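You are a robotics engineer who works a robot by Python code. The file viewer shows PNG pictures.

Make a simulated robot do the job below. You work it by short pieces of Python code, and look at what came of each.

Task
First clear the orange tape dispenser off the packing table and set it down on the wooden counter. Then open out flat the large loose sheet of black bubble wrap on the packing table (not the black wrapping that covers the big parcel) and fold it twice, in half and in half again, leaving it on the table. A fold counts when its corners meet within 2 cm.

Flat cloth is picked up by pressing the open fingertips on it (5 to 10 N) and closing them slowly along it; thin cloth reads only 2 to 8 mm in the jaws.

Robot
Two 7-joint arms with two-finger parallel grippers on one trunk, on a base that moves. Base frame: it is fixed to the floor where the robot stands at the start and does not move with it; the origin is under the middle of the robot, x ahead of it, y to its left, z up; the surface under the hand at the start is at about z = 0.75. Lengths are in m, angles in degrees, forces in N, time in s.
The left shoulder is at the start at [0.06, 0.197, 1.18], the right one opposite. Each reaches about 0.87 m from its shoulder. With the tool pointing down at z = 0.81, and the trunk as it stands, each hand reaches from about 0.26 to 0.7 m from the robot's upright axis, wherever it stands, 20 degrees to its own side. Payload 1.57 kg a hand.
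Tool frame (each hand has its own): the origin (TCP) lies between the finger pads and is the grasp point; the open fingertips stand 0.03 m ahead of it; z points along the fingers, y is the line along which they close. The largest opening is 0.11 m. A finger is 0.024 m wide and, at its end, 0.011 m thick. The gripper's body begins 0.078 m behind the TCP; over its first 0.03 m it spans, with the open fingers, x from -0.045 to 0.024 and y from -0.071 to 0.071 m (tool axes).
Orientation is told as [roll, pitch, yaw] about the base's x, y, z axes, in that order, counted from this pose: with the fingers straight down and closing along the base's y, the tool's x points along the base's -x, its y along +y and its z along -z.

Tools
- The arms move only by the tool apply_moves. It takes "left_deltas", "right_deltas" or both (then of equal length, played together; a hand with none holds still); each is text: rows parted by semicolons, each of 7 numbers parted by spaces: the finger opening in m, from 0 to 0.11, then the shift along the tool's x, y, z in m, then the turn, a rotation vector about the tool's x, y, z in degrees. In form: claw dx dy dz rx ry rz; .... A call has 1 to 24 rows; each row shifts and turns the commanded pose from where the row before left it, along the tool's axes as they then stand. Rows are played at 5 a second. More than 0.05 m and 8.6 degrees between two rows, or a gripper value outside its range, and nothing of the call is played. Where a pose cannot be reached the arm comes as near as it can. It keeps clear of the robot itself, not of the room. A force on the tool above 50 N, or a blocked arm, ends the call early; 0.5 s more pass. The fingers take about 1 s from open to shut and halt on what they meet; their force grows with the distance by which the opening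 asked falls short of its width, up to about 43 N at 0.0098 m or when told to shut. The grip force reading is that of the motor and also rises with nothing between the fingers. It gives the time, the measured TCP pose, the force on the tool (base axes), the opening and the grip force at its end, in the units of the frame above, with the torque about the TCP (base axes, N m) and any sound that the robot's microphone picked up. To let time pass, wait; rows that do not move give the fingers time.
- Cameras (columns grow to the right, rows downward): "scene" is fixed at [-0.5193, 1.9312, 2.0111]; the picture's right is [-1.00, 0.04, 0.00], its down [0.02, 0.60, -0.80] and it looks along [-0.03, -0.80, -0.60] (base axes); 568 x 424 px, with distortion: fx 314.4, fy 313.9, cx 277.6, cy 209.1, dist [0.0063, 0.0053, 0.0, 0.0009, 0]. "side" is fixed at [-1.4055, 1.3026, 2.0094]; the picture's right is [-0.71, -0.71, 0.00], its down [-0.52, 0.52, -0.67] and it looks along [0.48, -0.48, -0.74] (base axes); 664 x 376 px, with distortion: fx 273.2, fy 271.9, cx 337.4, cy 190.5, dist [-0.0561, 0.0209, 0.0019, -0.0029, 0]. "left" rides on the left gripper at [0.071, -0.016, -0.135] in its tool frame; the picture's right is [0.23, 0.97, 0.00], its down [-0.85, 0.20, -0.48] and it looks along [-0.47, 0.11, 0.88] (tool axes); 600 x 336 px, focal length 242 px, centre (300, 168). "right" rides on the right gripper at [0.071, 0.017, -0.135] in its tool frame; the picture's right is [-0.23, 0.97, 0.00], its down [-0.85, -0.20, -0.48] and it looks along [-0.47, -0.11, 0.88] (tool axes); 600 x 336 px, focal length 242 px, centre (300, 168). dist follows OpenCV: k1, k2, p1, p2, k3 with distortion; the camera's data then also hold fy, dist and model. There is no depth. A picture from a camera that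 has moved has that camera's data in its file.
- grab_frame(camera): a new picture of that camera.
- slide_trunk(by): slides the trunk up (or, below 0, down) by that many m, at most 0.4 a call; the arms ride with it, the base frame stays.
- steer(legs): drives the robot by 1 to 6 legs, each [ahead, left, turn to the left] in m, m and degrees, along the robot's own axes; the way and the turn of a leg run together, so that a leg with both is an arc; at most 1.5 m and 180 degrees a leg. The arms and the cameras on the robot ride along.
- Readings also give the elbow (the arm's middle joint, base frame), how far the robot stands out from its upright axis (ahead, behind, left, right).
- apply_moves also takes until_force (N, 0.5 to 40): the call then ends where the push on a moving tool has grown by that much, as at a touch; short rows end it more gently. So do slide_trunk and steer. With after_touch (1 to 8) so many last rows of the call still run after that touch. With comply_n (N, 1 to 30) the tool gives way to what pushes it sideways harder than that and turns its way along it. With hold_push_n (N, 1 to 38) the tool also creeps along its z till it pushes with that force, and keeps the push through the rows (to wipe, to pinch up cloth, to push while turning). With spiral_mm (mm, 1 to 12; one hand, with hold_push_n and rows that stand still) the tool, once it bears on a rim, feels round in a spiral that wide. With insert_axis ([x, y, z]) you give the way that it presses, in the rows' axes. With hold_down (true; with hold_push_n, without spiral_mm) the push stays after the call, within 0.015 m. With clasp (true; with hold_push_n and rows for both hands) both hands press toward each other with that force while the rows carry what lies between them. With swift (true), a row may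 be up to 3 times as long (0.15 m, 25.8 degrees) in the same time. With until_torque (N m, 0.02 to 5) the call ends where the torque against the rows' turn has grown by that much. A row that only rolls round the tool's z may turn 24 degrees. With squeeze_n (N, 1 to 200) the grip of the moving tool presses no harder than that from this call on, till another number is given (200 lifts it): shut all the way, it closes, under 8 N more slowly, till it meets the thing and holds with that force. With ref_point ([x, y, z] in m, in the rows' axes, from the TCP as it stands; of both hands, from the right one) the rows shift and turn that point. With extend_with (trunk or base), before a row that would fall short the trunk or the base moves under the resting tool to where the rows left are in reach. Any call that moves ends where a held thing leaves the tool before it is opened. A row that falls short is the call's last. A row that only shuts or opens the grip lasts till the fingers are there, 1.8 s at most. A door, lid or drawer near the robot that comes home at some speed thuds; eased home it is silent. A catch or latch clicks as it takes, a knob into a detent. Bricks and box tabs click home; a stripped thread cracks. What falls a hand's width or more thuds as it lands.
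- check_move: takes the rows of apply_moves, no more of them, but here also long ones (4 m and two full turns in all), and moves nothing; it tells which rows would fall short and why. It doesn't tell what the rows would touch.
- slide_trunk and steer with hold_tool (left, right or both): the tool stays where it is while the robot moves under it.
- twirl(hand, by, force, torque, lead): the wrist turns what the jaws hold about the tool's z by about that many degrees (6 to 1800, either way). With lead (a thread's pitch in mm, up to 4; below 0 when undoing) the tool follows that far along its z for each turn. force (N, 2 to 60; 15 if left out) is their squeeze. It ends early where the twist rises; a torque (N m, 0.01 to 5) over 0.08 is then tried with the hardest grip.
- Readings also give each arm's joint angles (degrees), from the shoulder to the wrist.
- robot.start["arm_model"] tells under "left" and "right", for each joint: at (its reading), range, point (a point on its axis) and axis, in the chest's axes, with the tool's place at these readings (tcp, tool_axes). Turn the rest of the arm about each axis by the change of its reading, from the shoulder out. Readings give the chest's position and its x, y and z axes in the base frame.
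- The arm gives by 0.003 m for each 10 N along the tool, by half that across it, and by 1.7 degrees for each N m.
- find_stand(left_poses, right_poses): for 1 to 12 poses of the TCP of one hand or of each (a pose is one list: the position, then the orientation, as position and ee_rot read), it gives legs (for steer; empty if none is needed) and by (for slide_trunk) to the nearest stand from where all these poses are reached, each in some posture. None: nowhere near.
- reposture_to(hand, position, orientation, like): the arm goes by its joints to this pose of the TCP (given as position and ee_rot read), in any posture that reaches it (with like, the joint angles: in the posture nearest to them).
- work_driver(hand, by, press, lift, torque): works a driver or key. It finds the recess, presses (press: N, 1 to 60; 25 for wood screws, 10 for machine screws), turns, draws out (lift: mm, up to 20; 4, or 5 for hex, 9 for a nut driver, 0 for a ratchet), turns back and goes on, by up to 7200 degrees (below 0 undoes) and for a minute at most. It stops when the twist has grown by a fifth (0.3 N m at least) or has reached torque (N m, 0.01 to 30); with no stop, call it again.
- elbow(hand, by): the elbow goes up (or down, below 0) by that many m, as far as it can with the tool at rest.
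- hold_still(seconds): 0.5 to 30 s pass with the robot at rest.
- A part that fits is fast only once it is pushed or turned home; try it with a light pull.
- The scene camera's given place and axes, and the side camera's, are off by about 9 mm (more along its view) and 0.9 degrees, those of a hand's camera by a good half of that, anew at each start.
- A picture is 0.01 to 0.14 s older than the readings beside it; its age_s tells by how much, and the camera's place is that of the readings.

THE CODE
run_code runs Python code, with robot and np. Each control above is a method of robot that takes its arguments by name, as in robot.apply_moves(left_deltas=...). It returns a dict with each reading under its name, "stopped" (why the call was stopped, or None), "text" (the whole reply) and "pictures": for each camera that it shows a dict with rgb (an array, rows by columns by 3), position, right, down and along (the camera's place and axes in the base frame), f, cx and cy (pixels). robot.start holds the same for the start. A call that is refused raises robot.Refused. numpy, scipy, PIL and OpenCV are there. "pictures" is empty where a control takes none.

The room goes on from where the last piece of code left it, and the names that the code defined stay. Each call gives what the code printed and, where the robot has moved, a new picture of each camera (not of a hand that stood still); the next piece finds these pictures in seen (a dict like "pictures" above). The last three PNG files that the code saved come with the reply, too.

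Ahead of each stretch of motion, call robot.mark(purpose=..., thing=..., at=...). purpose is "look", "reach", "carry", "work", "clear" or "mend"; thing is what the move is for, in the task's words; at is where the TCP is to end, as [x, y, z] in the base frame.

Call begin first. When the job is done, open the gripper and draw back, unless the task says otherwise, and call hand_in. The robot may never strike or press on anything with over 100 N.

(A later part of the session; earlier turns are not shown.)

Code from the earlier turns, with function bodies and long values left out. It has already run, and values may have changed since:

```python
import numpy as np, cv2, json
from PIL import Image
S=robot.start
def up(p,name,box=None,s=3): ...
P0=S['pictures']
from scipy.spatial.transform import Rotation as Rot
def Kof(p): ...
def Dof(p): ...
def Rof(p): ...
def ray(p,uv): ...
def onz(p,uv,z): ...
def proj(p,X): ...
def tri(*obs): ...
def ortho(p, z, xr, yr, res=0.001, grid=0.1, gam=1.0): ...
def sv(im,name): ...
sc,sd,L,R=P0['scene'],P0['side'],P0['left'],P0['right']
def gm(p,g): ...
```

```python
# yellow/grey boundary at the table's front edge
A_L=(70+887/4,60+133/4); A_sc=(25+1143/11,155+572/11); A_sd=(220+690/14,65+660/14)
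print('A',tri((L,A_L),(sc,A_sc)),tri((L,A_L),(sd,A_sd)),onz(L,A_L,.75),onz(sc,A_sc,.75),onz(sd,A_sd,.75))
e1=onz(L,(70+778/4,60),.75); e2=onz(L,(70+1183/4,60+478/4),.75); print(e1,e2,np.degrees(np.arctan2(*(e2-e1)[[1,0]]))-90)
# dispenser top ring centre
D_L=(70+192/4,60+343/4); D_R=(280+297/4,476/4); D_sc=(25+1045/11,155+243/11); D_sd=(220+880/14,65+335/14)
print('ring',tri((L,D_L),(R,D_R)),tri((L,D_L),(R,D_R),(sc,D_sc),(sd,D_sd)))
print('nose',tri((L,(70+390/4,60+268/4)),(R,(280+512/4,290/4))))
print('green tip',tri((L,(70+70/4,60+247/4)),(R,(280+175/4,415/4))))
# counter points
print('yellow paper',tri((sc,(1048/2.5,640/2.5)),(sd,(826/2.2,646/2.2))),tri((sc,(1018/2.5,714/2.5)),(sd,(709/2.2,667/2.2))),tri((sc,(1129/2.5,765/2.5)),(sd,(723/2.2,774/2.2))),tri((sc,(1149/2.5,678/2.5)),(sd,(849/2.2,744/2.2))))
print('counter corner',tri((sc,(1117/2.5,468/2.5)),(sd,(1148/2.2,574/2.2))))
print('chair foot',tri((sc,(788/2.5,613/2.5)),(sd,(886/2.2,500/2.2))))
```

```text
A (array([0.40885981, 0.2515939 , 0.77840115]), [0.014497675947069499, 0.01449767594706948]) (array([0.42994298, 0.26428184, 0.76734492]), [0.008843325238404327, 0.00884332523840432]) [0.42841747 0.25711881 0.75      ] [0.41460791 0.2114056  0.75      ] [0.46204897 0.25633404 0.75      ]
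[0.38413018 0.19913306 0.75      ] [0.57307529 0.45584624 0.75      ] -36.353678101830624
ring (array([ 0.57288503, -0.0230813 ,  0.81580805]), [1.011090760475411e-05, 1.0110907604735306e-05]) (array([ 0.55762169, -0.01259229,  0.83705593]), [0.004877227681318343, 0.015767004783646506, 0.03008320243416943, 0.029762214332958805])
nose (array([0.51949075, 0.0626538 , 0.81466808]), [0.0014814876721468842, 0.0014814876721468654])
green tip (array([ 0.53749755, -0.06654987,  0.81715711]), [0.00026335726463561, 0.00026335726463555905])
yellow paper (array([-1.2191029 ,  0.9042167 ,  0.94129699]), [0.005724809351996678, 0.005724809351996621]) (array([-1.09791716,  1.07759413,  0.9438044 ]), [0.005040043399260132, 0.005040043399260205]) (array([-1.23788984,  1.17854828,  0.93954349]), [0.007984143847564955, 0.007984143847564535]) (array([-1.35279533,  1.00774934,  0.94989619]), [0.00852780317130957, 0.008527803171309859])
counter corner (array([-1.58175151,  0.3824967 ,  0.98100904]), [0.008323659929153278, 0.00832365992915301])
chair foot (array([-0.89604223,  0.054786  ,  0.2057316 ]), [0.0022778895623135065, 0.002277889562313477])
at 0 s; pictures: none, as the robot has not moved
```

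```python
from scipy.optimize import least_squares
def adj(p,x):
    q=dict(p); Rm=Rot.from_rotvec(x[:3]).as_matrix()
    for k in('right','down','along'): q[k]=Rm@np.array(p[k])
    q['position']=np.array(p['position'])+x[3:6]; return q
ring=np.array([0.5729,-0.0231,0.8158]); A=np.array([0.4284,0.2571,0.75])
ch=np.array(S['chest position']); CA=np.array(S['chest axes'])
wl=ch+np.array([0.4022,0.2674,0.1405])@CA
obs_sc=[(S['left_elbow'],(144.5,90)),(S['right_elbow'],(150.75,78)),(wl,(99.5,124.5)),(ring,D_sc),(A,A_sc),([0.5375,-0.0665,0.817],(25+1130/11,155+205/11))]
obs_sd=[(S['left_elbow'],(280.5,22)),(ring,D_sd),(A,A_sd)]
pairs=[((1048/2.5,640/2.5),(826/2.2,646/2.2)),((1018/2.5,714/2.5),(709/2.2,667/2.2)),((1129/2.5,765/2.5),(723/2.2,774/2.2)),((1149/2.5,678/2.5),(849/2.2,744/2.2)),((1117/2.5,468/2.5),(1148/2.2,574/2.2)),((788/2.5,613/2.5),(886/2.2,500/2.2)),((700/2.5,303/2.5),(1013/2.2,214/2.2)),((588/2.5,272/2.5),(954/2.2,152/2.2)),((25+638/11,155+855/11),(220+158/14,65+712/14)),((597/2.5,672/2.5),(726/2.2,445/2.2)),((523/2.5,243/2.5),(746/2.2,101/2.2))]
def res(x):
    a=adj(sc,x[:6]);b=adj(sd,x[6:]);r=[]
    for X,uv in obs_sc: r+=list(proj(a,X)[0]-uv)
    for X,uv in obs_sd: r+=list(proj(b,X)[0]-uv)
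    for u1,u2 in pairs:
        X,_=tri((a,u1),(b,u2)); r+=list(proj(a,X)[0]-u1)+list(proj(b,X)[0]-u2)
    r+=list(x[:3]/0.012)+list(x[3:6]/0.007)+list(x[6:9]/0.012)+list(x[9:]/0.007)
    return np.array(r)
f=least_squares(res,np.zeros(12),loss='soft_l1'); print(np.round(f.x,4)); print(np.round(f.fun,1))
CAL={'scene':f.x[:6],'side':f.x[6:]}
sc2=adj(sc,CAL['scene']);sd2=adj(sd,CAL['side'])
for u1,u2 in pairs: print(np.round(tri((sc2,u1),(sd2,u2))[0],3))
TH=np.radians(-36.4)
def T2B(a,b,z=0.75): return np.array([a*np.cos(TH)-b*np.sin(TH),a*np.sin(TH)+b*np.cos(TH),z])
def B2T(X): return np.array([X[0]*np.cos(TH)+X[1]*np.sin(TH),-X[0]*np.sin(TH)+X[1]*np.cos(TH),X[2]])
def orthoT(p,z,xr,yr,res=0.001,grid=0.1,gam=1.0):
    q=dict(p); Rm=Rot.from_euler('z',-TH).as_matrix()
    for k in('right','down','along','position'): q[k]=Rm@np.array(p[k])
    q['cx']=p['cx']-0.5;q['cy']=p['cy']-0.5
    return ortho(q,z,xr,yr,res,grid,gam)
sv(orthoT(sc2,0.0,(-2,1.2),(-1.5,1.8),0.003,0.2,0.7),'a.png')
sv(orthoT(sd2,0.0,(-2,1.2),(-1.5,1.8),0.003,0.2,0.7),'b.png')
sv(orthoT(sd2,0.93,(-2.2,-1.2),(-1.0,1.0),0.0015,0.1,0.9),'c.png')
```

```text
[ 0.0122 -0.0086  0.0107  0.001  -0.0061 -0.0092  0.0051  0.0026 -0.0117
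 -0.0018  0.0024 -0.0013]
[-0.1  0.4  0.1  0.9  1.7  0.5 -0.5 -1.   0.1 -0.3 -1.1 -1.  -0.1  1.2
  0.6 -1.  -0.4  0.2  0.1  0.  -0.  -0.1  0.   0.   0.  -0.  -0.1 -0.1
 -0.   0.2 -0.  -0.  -0.   0.  -0.1 -0.2 -0.   0.3  0.1  0.1  0.  -0.2
 -0.  -0.1 -0.   0.1  0.   0.   0.  -0.   0.   0.1  0.  -0.  -0.1 -0.2
 -0.   0.1  0.2  0.5  0.  -0.6  1.  -0.7  0.9  0.1 -0.9 -1.3  0.4  0.2
 -1.  -0.3  0.3 -0.2]
[-1.216  0.886  0.887]
[-1.09   1.069  0.9  ]
[-1.234  1.174  0.899]
[-1.354  0.994  0.899]
[-1.611  0.305  0.887]
[-0.88  -0.032  0.068]
[-0.61  -1.15   0.743]
[-0.13  -1.475  0.759]
[0.611 0.508 0.752]
[-0.23   0.203  0.056]
[-0.149 -0.     1.369]
at 0 s; pictures: a.png, b.png, c.png
```

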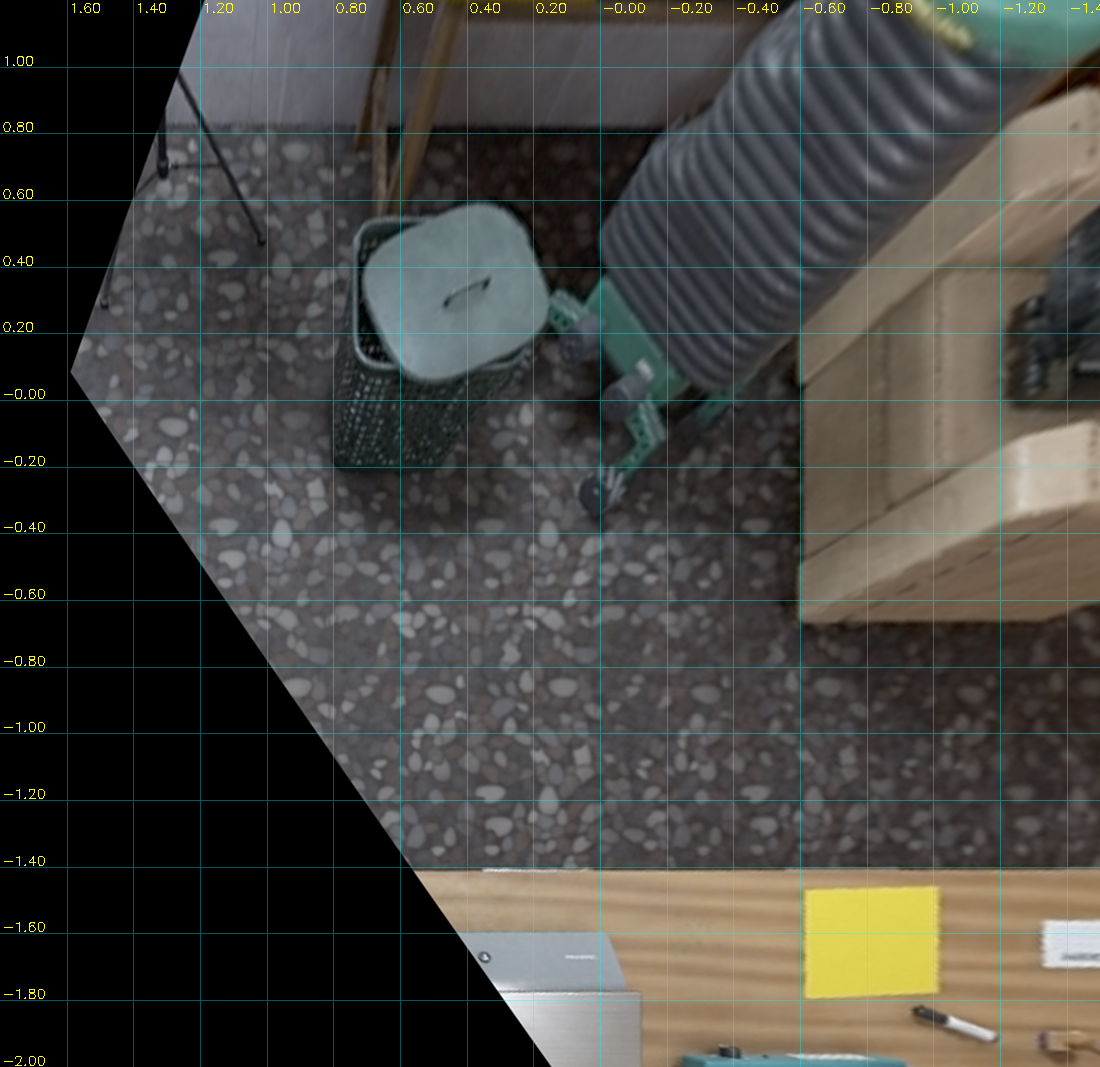

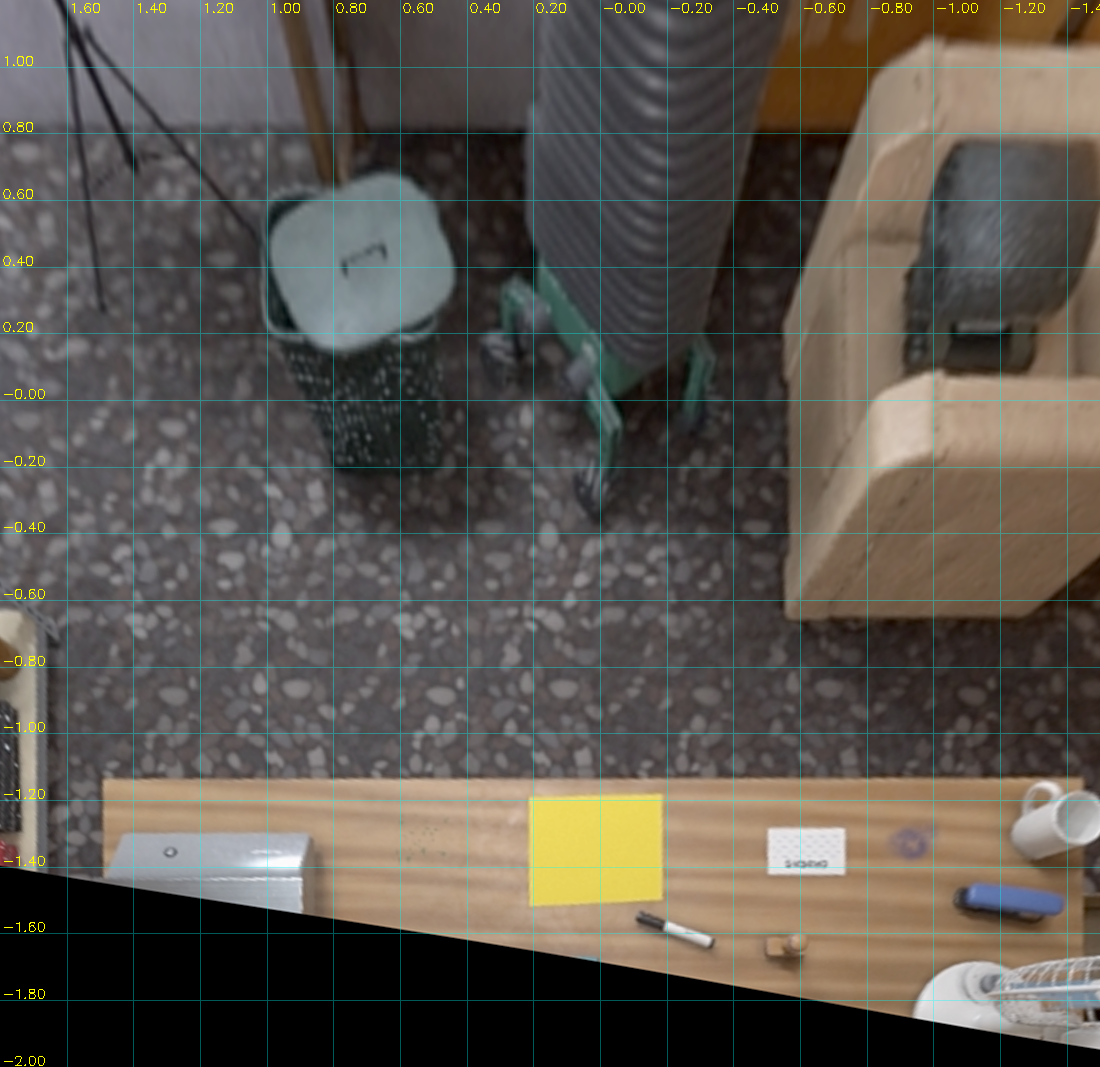

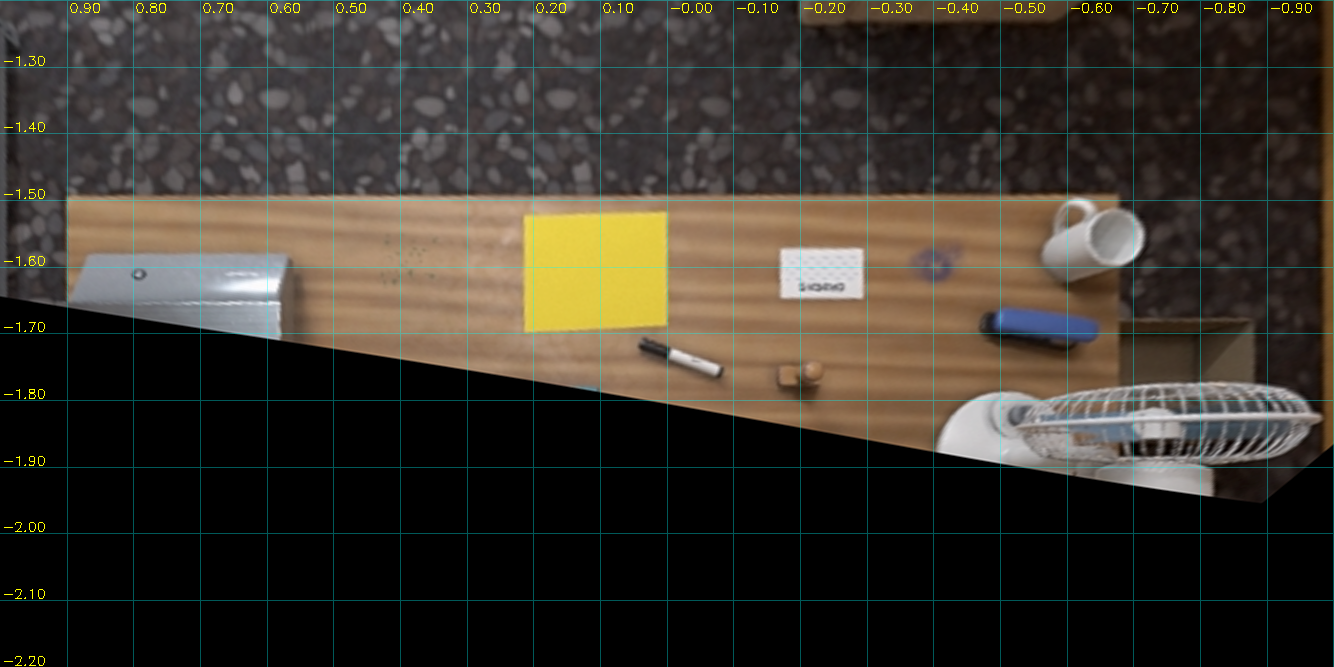

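```python
a=orthoT(sc2,0.75,(0.1,0.95),(-0.3,0.9),0.001,0.1,0.7); sv(a,'a.png')
a=orthoT(L,0.75,(0.1,0.95),(-0.3,0.9),0.001,0.1,0.7); sv(a,'b.png')
a=orthoT(R,0.816,(0.1,0.95),(-0.3,0.9),0.001,0.1,0.7); sv(a,'c.png')
print(B2T(ring),B2T(A),B2T(S['left_position']),B2T(S['right_position']))
print('basket',[np.round(B2T(tri((sc2,u1),(sd2,u2))[0]),3) for u1,u2 in [((540/4,60+988/4),(180+200/4,712/4)),((420/4,60+895/4),(180+205/4,625/4)),((610/4,60+835/4),(180+315/4,645/4))]])
print('lid',np.round(B2T(tri((sc2,(610/4,60+835/4)),(L,(413,30)))[0]),3))
print('chair',np.round(B2T([-0.88,-0.032,0.068]),3))
print('softbox',[np.round(B2T(tri((sc2,u1),(sd2,u2))[0]),3) for u1,u2 in [((170/4,60+670/4),(180+118/4,405/4))]])
```

```text
[0.47483163 0.32137663 0.8158    ] [0.19224851 0.46115885 0.75      ] [0.16804258 0.45809726 1.0729    ] [0.46805747 0.22456893 1.0606    ]
basket [array([-0.241,  0.827,  0.441]), array([0.03 , 0.838, 0.457]), array([-0.108,  0.595,  0.469])]
lid [-0.116  0.591  0.465]
chair [-0.689 -0.548  0.068]
softbox [array([0.248, 0.919, 0.872])]
at 0 s; pictures: a.png, b.png, c.png
```

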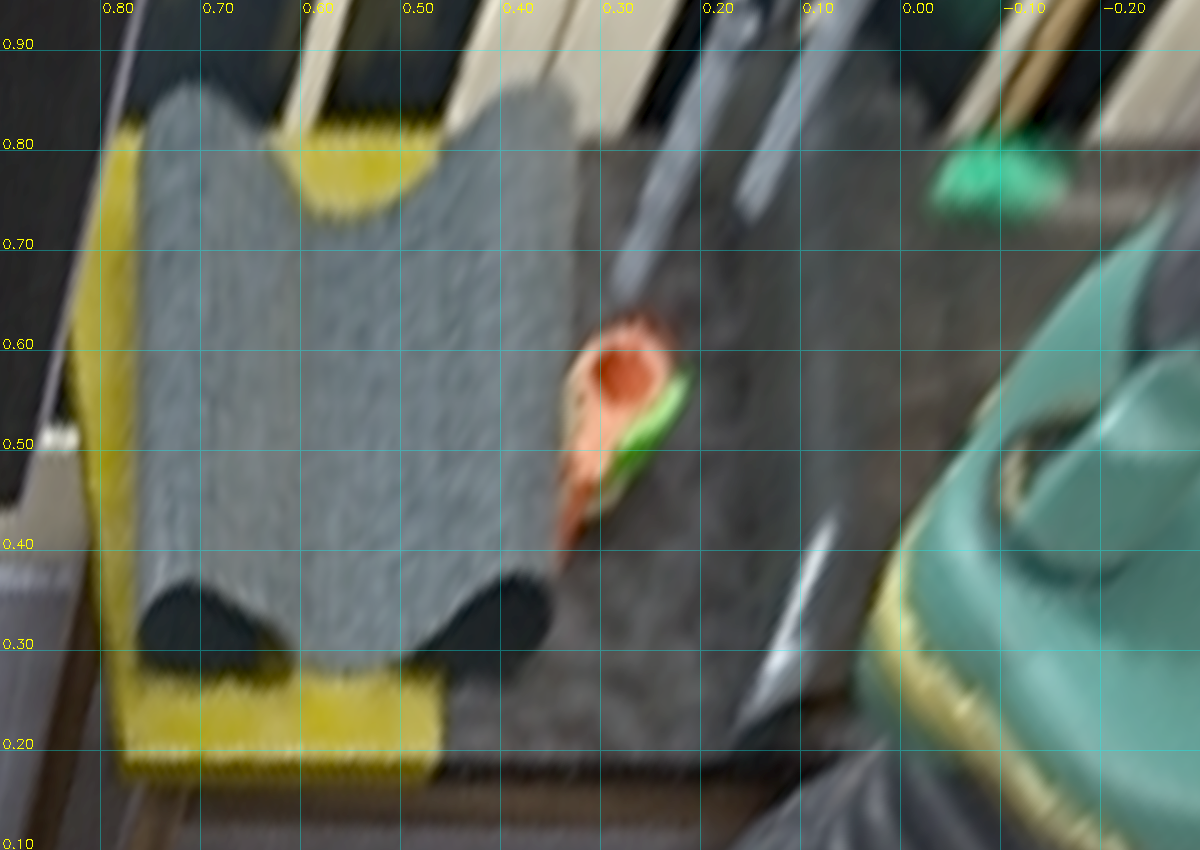

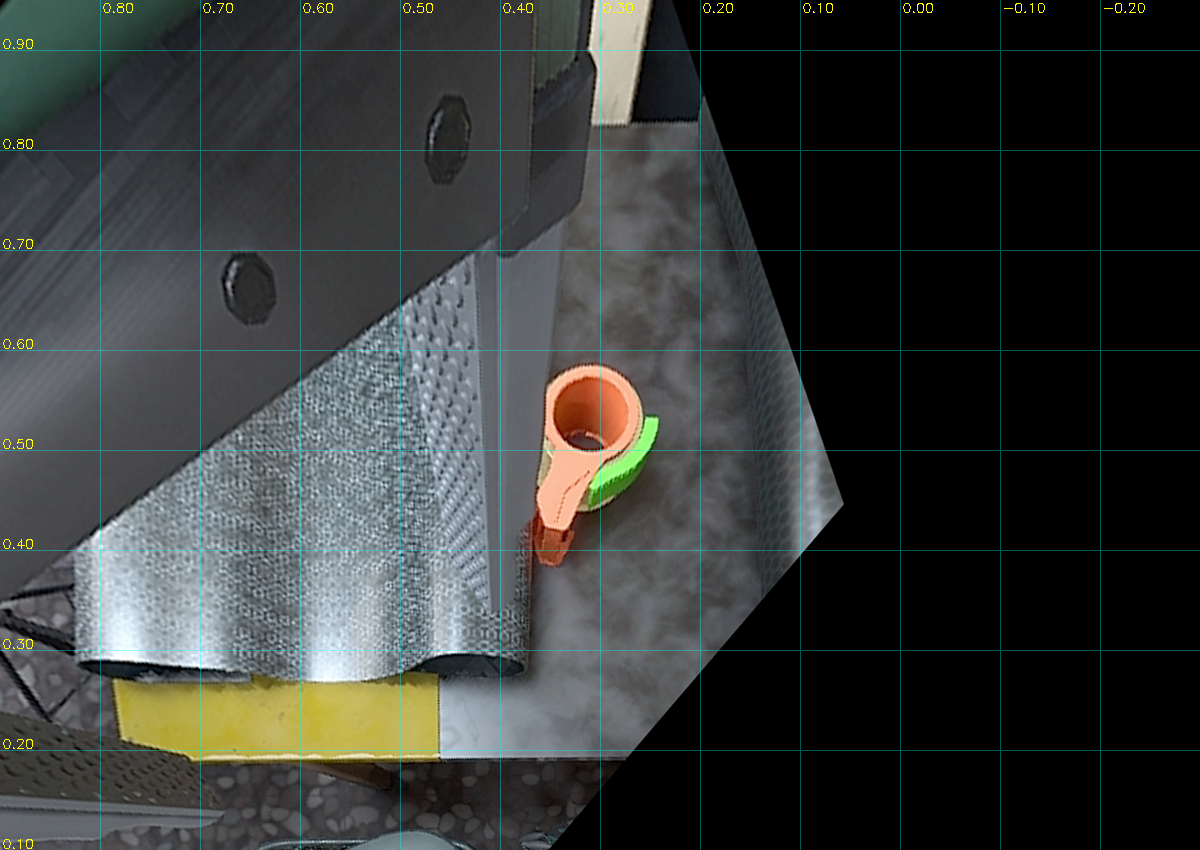

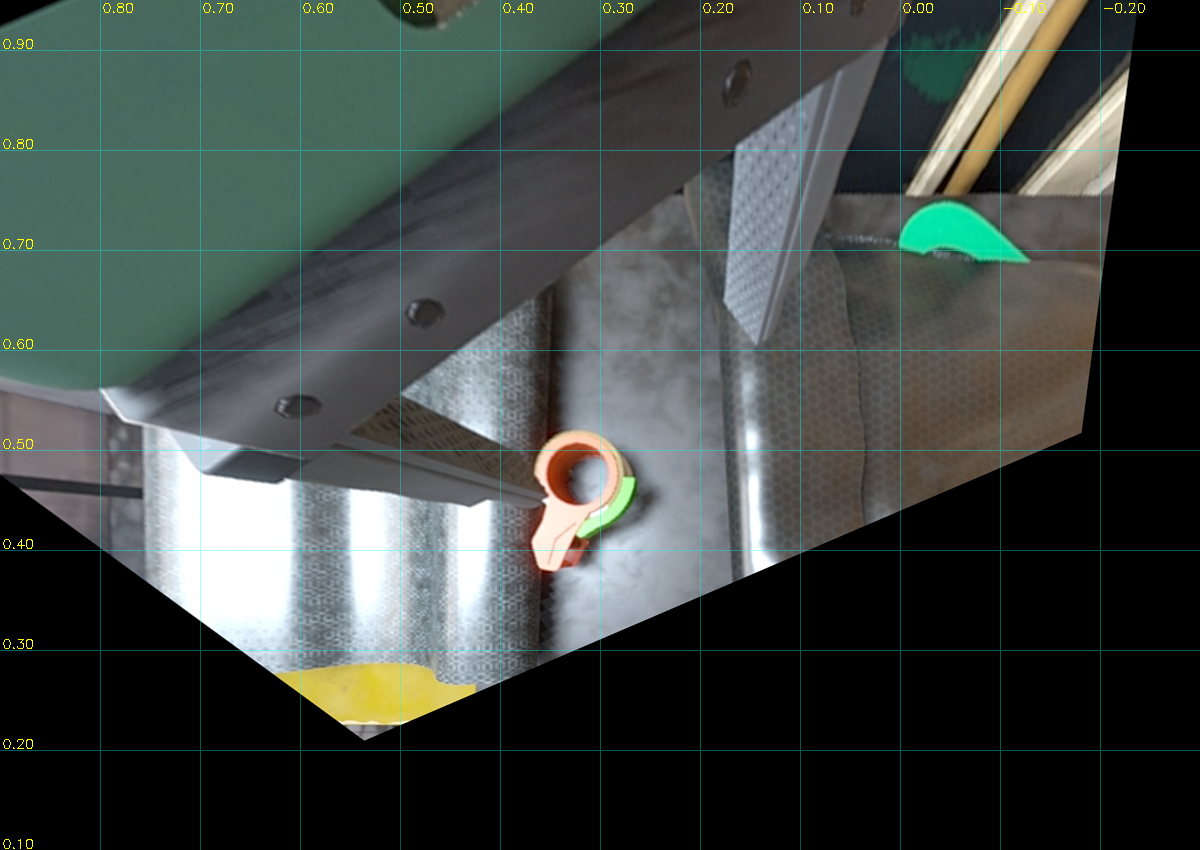

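```python
def vertT(p,a,br,zr,res=0.0005,grid=0.05,gam=0.6):
    bs=np.arange(br[1],br[0],-res); zs=np.arange(zr[1],zr[0],-res)
    ZZ,BB=np.meshgrid(zs,bs,indexing='ij')
    X=T2B(np.full(BB.size,a),BB.ravel(),ZZ.ravel()).T
    uv=(proj(p,X)-0.5).astype(np.float32)
    im=cv2.remap(np.ascontiguousarray(p['rgb']),uv[:,0].reshape(BB.shape),uv[:,1].reshape(BB.shape),cv2.INTER_CUBIC)
    im=(255*(im/255.)**gam).astype(np.uint8); ov=im.copy()
    for z in np.arange(np.ceil(zr[0]/grid)*grid,zr[1],grid):
        r=int(round((zr[1]-z)/res)); cv2.line(ov,(0,r),(im.shape[1],r),(0,255,255),1); cv2.putText(im,'%.2f'%z,(2,r-2),0,0.45,(255,0,0),1)
    for y in np.arange(np.ceil(br[0]/grid)*grid,br[1],grid):
        c=int(round((br[1]-y)/res)); cv2.line(ov,(c,0),(c,im.shape[0]),(0,255,255),1); cv2.putText(im,'%.2f'%y,(c+2,12),0,0.45,(255,0,0),1)
    return cv2.addWeighted(ov,0.3,im,0.7,0)
sv(np.vstack([vertT(p,0.272,(0.25,0.85),(0.70,0.86)) for p in (sc2,sd2,L)]),'a.png')
sv(np.vstack([vertT(p,0.735,(0.25,0.85),(0.70,0.86)) for p in (sc2,sd2)]),'b.png')
sv(orthoT(R,0.816,(0.33,0.58),(0.2,0.45),0.00025,0.02,1.0),'c.png')
```

```text
at 0 s; pictures: a.png, b.png, c.png
```

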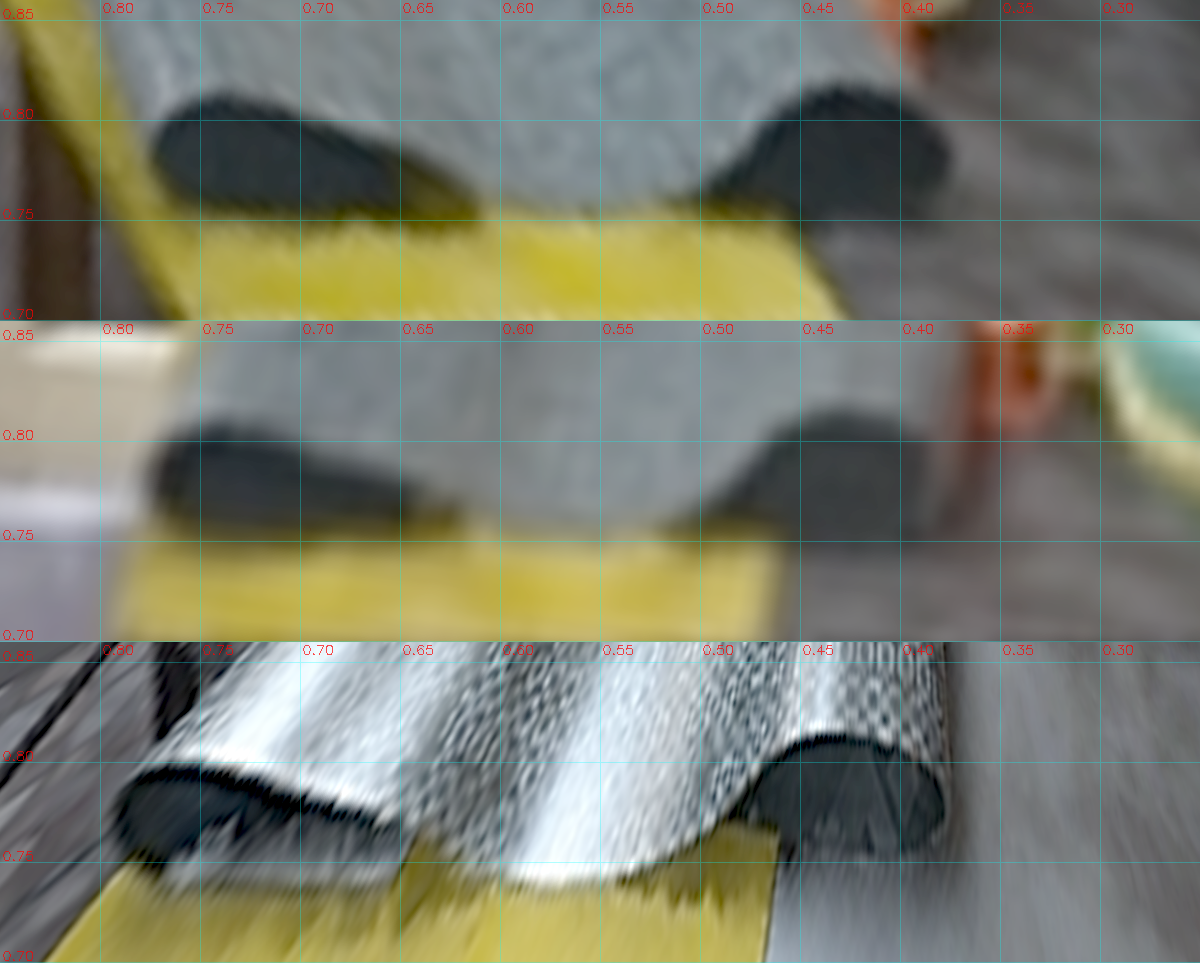

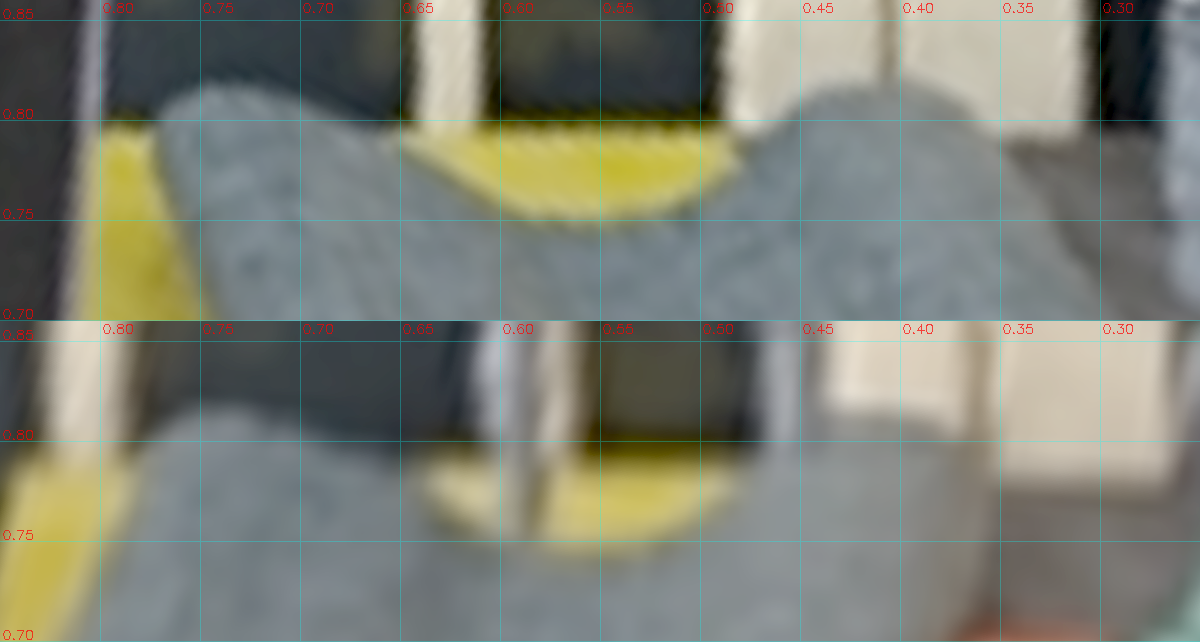

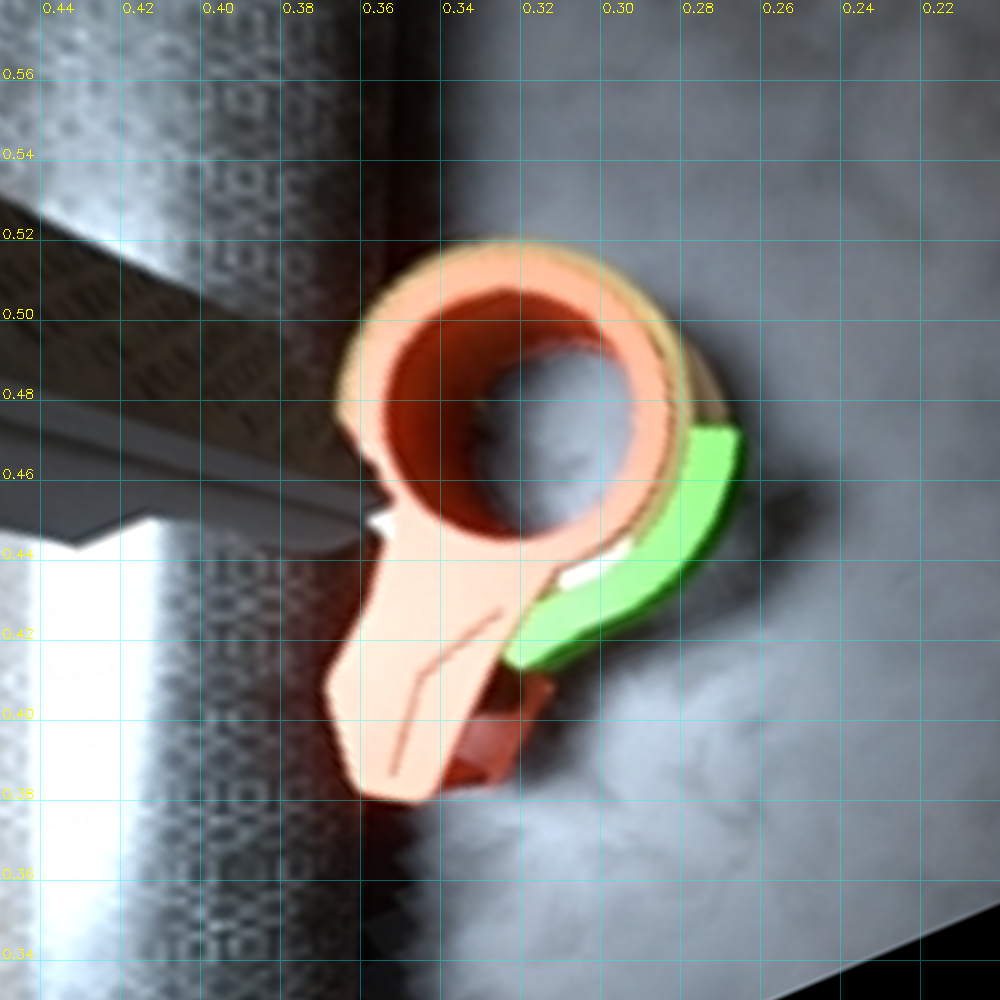

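```python
from scipy.spatial.transform import Slerp
from scipy.interpolate import PchipInterpolator
R0=np.diag([-1.,1,-1])
def rpy2R(e): return Rot.from_euler('xyz',e,degrees=True).as_matrix()@R0
def R2rpy(Rm): return Rot.from_matrix(Rm@R0).as_euler('xyz',degrees=True)
ST={'r':S}
CLAW={'left':0.11,'right':0.11}
def cur(h):
    r=ST['r']; return np.array(r[h+'_position'],float),rpy2R(r[h+'_ee_rot'])
def show(r,keys=None):
    print('t',r['time'],'stopped:',r['stopped'],'base',r['robot x, y, heading'],'chest z',r['chest position'][2])
    for h in('left','right'):
        print(' ',h,'T',np.round(B2T(r[h+'_position']),4),'rpy',r[h+'_ee_rot'],'F',r[h+'_contact_force'],'open',r[h+'_opening'],'gf',r[h+'_finger_force'],'q',r[h+'_joint angles'])
    ex=[l for l in r['text'].split('\n') if l.split(':')[0] not in S]
    if ex: print('  ',' | '.join(ex))
def rows_from(p0,Rm0,poses):
    out=[];p=p0.copy();Rm=Rm0.copy()
    for (q,Q,c) in poses:
        d=Rm.T@(q-p); rv=Rot.from_matrix(Rm.T@Q).as_rotvec(degrees=True)
        out.append('%.4f %.5f %.5f %.5f %.3f %.3f %.3f'%(c,*d,*rv)); p=np.array(q);Rm=Q
    return out
def dense(h,wps,start=None):
    p0,Rm0=cur(h) if start is None else start[:2]
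    c0=CLAW[h] if start is None else start[2]
    P=[p0];Rs=[Rm0];C=[c0]
    for w in wps:
        P.append(np.array(w[0],float) if w[0] is not None else P[-1]);Rs.append(w[1] if w[1] is not None else Rs[-1]);C.append(w[2] if len(w)>2 and w[2] is not None else C[-1])
    return np.array(P),Rs,np.array(C)
def plan(W,v=0.035,w=6.5,n=None,ease=True):
    # W: {hand:[(pos,R,claw),...]} equal numbers of way points
    D={h:dense(h,x) for h,x in W.items()}
    m=len(next(iter(D.values()))[0])
    seg=np.zeros(m-1)
    for h,(P,Rs,C) in D.items():
        for i in range(m-1):
            seg[i]=max(seg[i],np.linalg.norm(P[i+1]-P[i])/v,np.degrees(Rot.from_matrix(Rs[i].T@Rs[i+1]).magnitude())/w,0.05)
    s=np.r_[0,np.cumsum(seg)]
    N=n or int(np.ceil(s[-1]*1.05+(1.5 if ease else 0)))
    vel=np.ones(N)
    if ease and N>=4: vel[0]=0.5;vel[-1]=0.35;vel[-2]=0.75
    t=np.cumsum(vel)/vel.sum()*s[-1]; t[-1]=s[-1]; t=np.minimum(t,s[-1])
    out={}
    for h,(P,Rs,C) in D.items():
        pp=PchipInterpolator(s,P)(t) if m>2 else P[0]+np.outer(t/s[-1],P[1]-P[0])
        rr=Slerp(s,Rot.from_matrix(np.array(Rs)))(t).as_matrix(); cc=np.interp(t,s,C)
        out[h]=list(zip(pp,rr,cc))
    return out
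def play(pl,check=False,quiet=False,**kw):
    rows={h:rows_from(*cur(h),x) for h,x in pl.items()}
    N=len(next(iter(rows.values())))
    if check:
        r=robot.check_move(**{h+'_deltas':'; '.join(x[:24]) for h,x in rows.items()}); print(N,r['text']); return r
    k=int(np.ceil(N/24)); cuts=np.linspace(0,N,k+1).astype(int)
    for i,j in zip(cuts[:-1],cuts[1:]):
        r=robot.apply_moves(**{h+'_deltas':'; '.join(x[i:j]) for h,x in rows.items()},**kw)
        ST['r']=r
        for h in pl: CLAW[h]=float(pl[h][j-1][2])
        if r['stopped']: break
    if not quiet: show(r)
    return r
def go(W,check=False,v=0.035,w=6.5,n=None,ease=True,**kw): return play(plan(W,v,w,n,ease),check,**kw)
def grip(hs,c,n=1,**kw):
    r=robot.apply_moves(**{h+'_deltas':'; '.join(['%.4f 0 0 0 0 0 0'%c]*n) for h in hs},**kw); ST['r']=r
    for h in hs: CLAW[h]=c
    show(r); return r
gp=np.array([0.574,-0.0605,0.803])
robot.mark(purpose='reach',thing='orange tape dispenser',at=gp.tolist())
r=go({'right':[(gp+[0,0,0.075],rpy2R([0,0,0]),0.045)]})
```

```text
t 2.8 stopped: None base [0.0006, 0.0009, 0.1] chest z 1.1797
  left T [0.1689 0.4588 1.0733] rpy [-0.1, 0.1, 0.1] F [-1.0, 0.0, 0.3] open 0.1102 gf 0.1 q [10.4, 9.5, -1.5, 118.4, 0.3, 52.1, -12.0]
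  right T [0.4981 0.2902 0.8784] rpy [0.0, 0.0, 0.0] F [-0.1, 0.6, -0.3] open 0.0451 gf 0.2 q [-15.0, 58.0, -0.4, 76.3, 0.7, 45.6, 14.4]
   right joints allow a turn about the tool's z of: [100.0, -220.0]
at 3 s; pictures: scene, right, side
```

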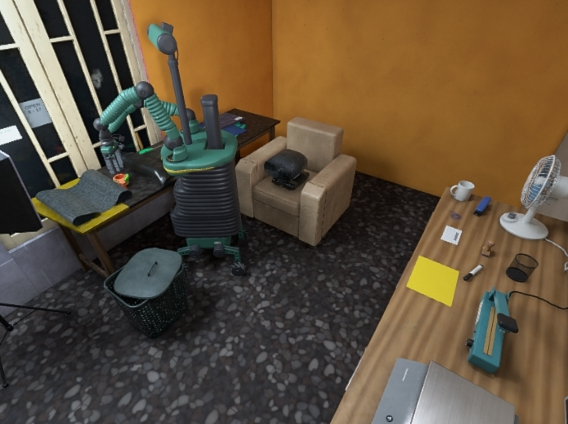

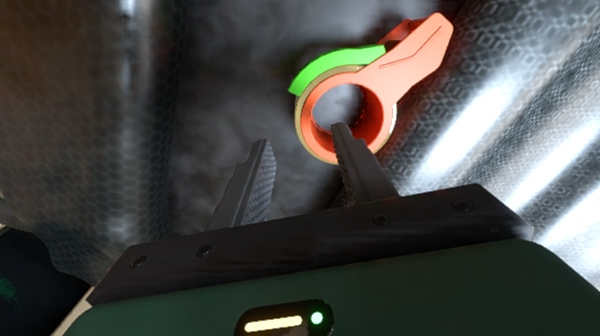

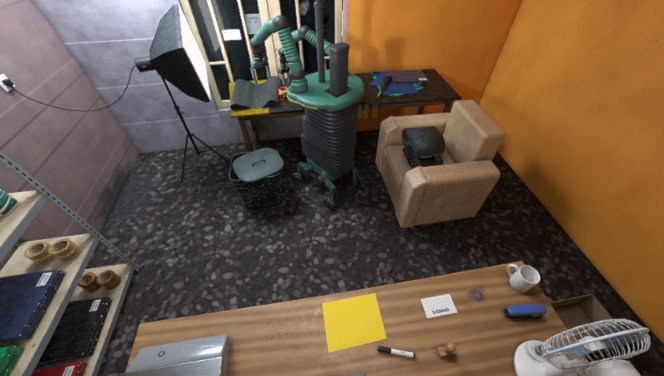

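```python
R1=seen['right']; print(R1['position'],R1['age_s'])
sv(ortho({**R1,'cx':299.5,'cy':167.5},0.816,(0.47,0.66),(-0.12,0.1),0.00025,0.02),'a.png')
up(R1,'b.png',(260,0,480,200),5)
sv(orthoT(R1,0.75,(0.3,0.9),(-0.1,0.6),0.0007,0.05,0.5),'c.png')
```

```text
[ 0.5017 -0.0446  1.0153] 0.105
at 3 s; pictures: a.png, b.png, c.png
```

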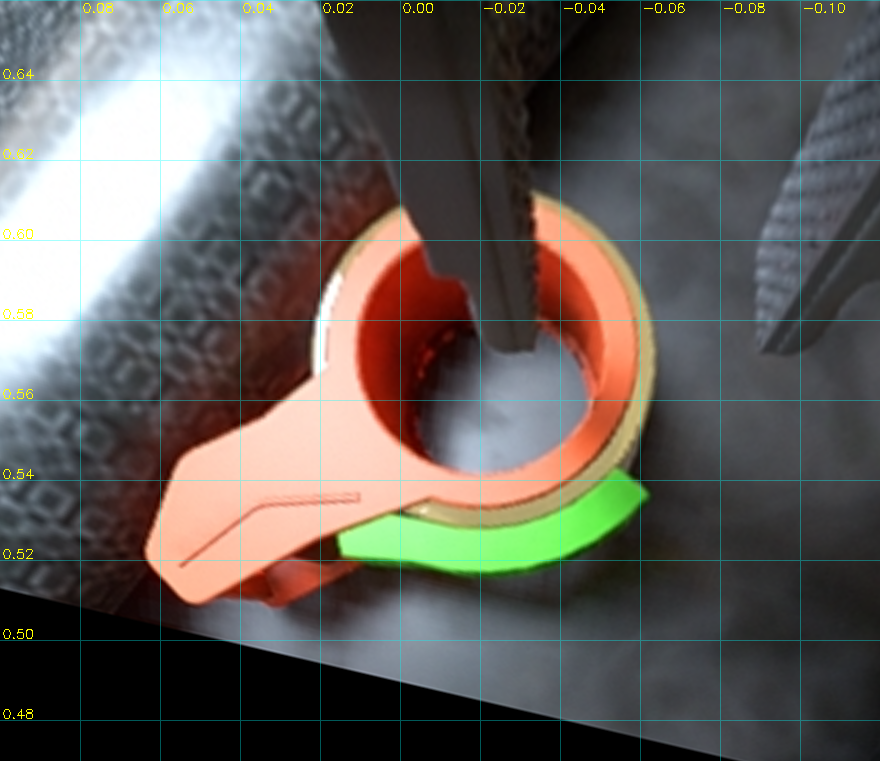

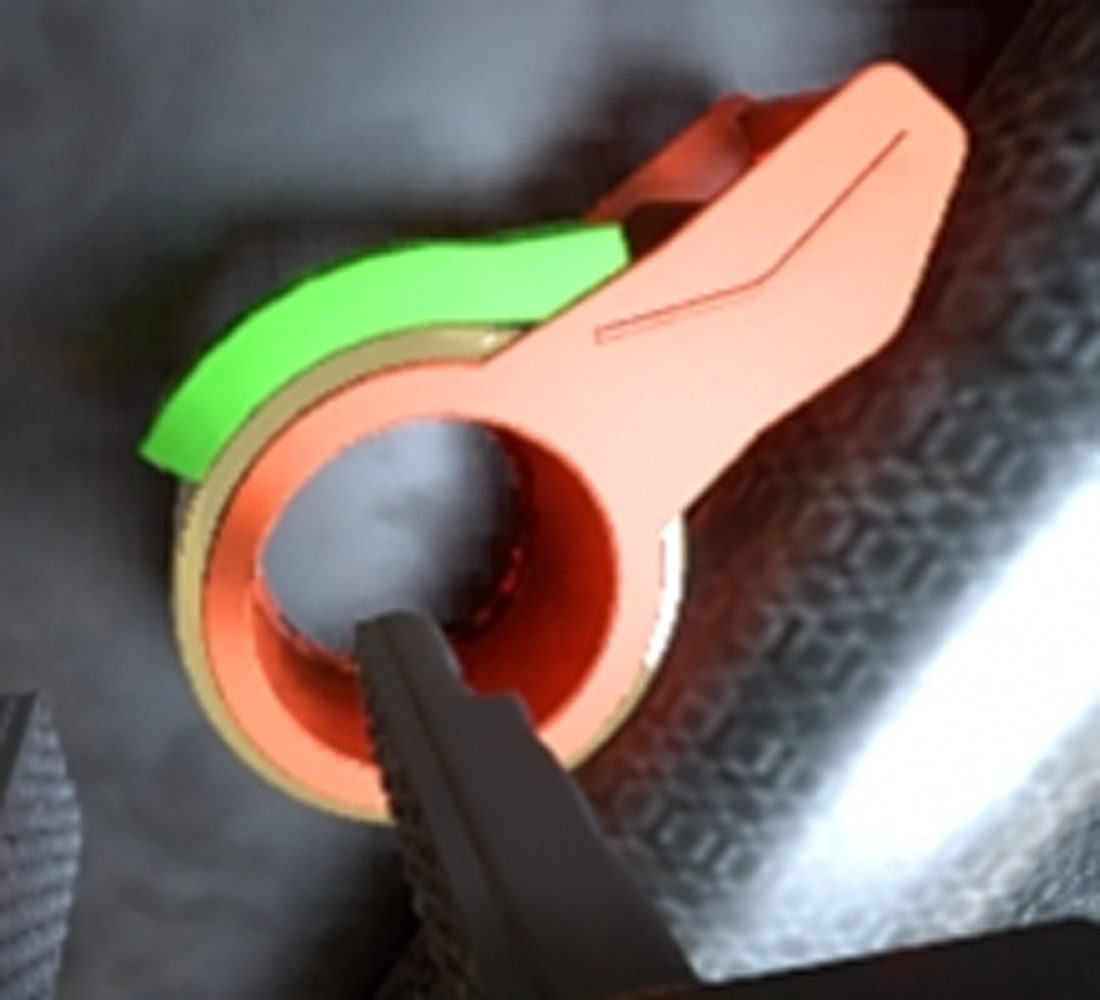

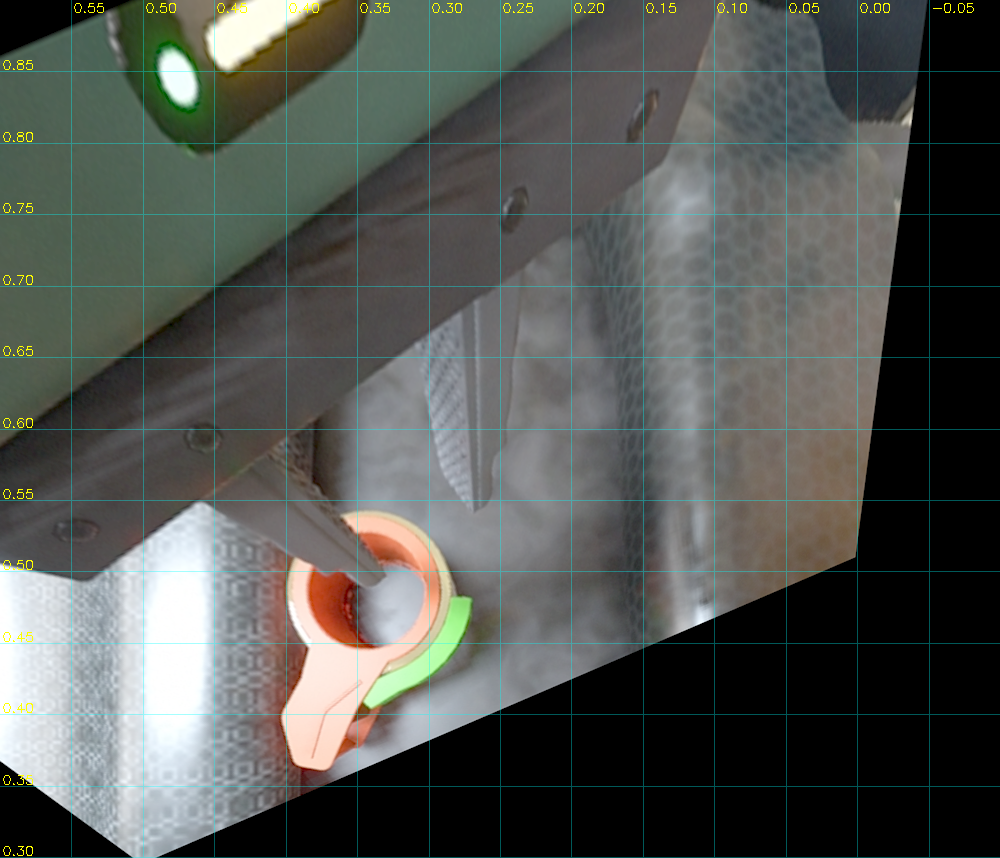

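```python
gp=np.array([0.573,-0.057,0.806])
r=go({'right':[(gp,rpy2R([0,0,0]),0.045)]},v=0.025)
r=grip(['right'],0.0,squeeze_n=30)
if 0.005<r['right_opening']<0.03 and not r['stopped']:
    robot.mark(purpose='carry',thing='orange tape dispenser',at=T2B(-1.61,0.39,0.956).tolist())
    r=go({'right':[(gp+[-0.003,-0.008,0.08],None),([0.53,-0.09,1.04],None)]})
```

```text
t 4.2 stopped: None base [0.0006, 0.0009, 0.1] chest z 1.1797
  left T [0.1689 0.4588 1.0732] rpy [-0.1, 0.1, 0.1] F [0.5, -0.4, 0.4] open 0.1102 gf 0.0 q [10.4, 9.4, -1.5, 118.4, 0.3, 52.1, -12.0]
  right T [0.495  0.2937 0.8061] rpy [0.0, 0.2, 0.0] F [1.0, 0.2, 0.2] open 0.0451 gf 0.0 q [-15.5, 68.0, -0.4, 71.4, 0.7, 40.5, 14.9]
   right joints allow a turn about the tool's z of: [90.0, -220.0]
t 5.5 stopped: None base [0.0006, 0.0009, 0.1] chest z 1.1798
  left T [0.1687 0.4589 1.0732] rpy [-0.1, 0.1, 0.1] F [-0.6, 0.5, 0.1] open 0.1102 gf 0.1 q [10.4, 9.4, -1.5, 118.4, 0.3, 52.1, -12.0]
  right T [0.4945 0.2945 0.8078] rpy [-0.2, 0.0, -0.1] F [0.3, 1.1, 2.6] open 0.0165 gf 27.7 q [-15.7, 67.8, -0.6, 71.7, 0.7, 40.3, 15.1]
   left_mean force: [0.14, 0.0, -0.19] | right_mean force: [-0.15, 0.12, 0.45] | right joints allow a turn about the tool's z of: [90.0, -220.0]
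t 7.6 stopped: None base [0.0006, 0.0009, 0.1] chest z 1.1797
  left T [0.169  0.4587 1.0733] rpy [-0.1, 0.1, 0.1] F [-0.6, 0.5, 0.7] open 0.1102 gf 0.0 q [10.4, 9.5, -1.4, 118.3, 0.3, 52.2, -12.0]
  right T [0.4822 0.2422 1.0368] rpy [-0.2, -0.1, 0.0] F [0.4, 1.1, -1.2] open 0.0165 gf 27.1 q [-13.3, 33.2, -0.8, 89.5, 0.2, 57.2, 12.6]
   right joints allow a turn about the tool's z of: [110.0, -220.0]
at 8 s; pictures: scene, right, side
```

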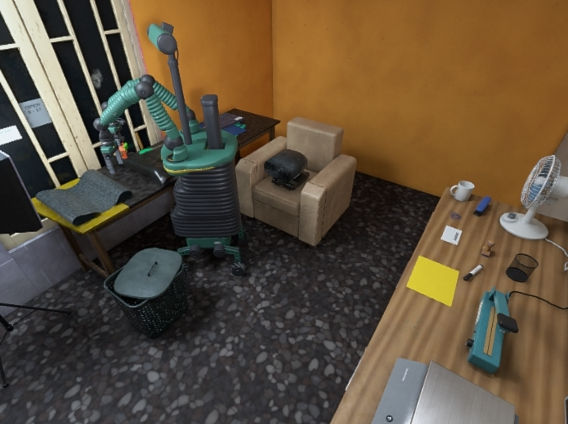

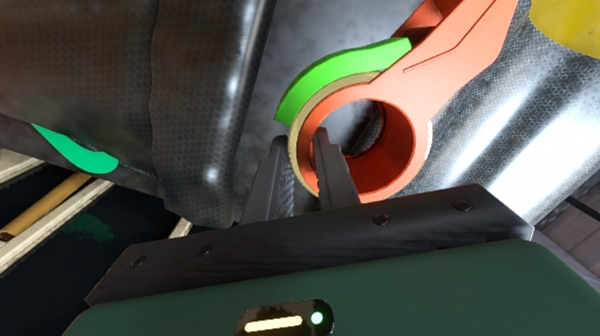

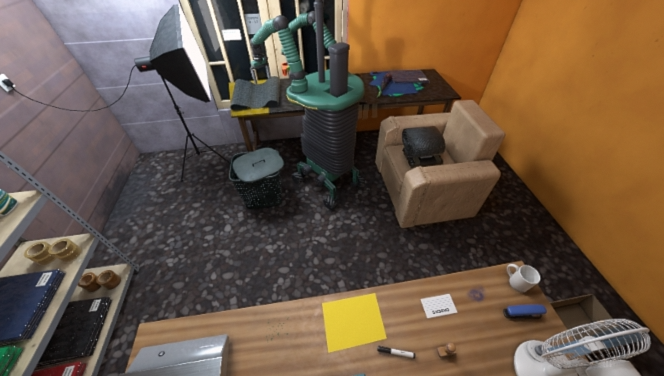

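```python
R2=seen['right']; s1=adj(seen['scene'],CAL['scene']); d1=adj(seen['side'],CAL['side'])
print(robot.find_stand(right_poses=[list(T2B(-1.63,0.44,0.96))+[0,0,143.6]]))
sv(orthoT(R2,0.75,(0.25,0.95),(-0.3,0.6),0.0008,0.05,0.5),'a.png')
sv(orthoT(sc2,0.90,(-2.1,-1.35),(-0.2,0.9),0.001,0.1,0.9),'b.png')
up(gm(s1,0.5),'c.png',(100,130,200,215),11)
```

```text
{'stopped': None, 'text': 'legs: [[-0.6, 1.125, 0.0], [0.0, 0.0, -60.0]]\nby: 0.0', 'legs': [[-0.6, 1.125, 0.0], [0.0, 0.0, -60.0]], 'by': 0.0, 'pictures': {}}
at 8 s; pictures: scene, side, a.png, b.png, c.png
```

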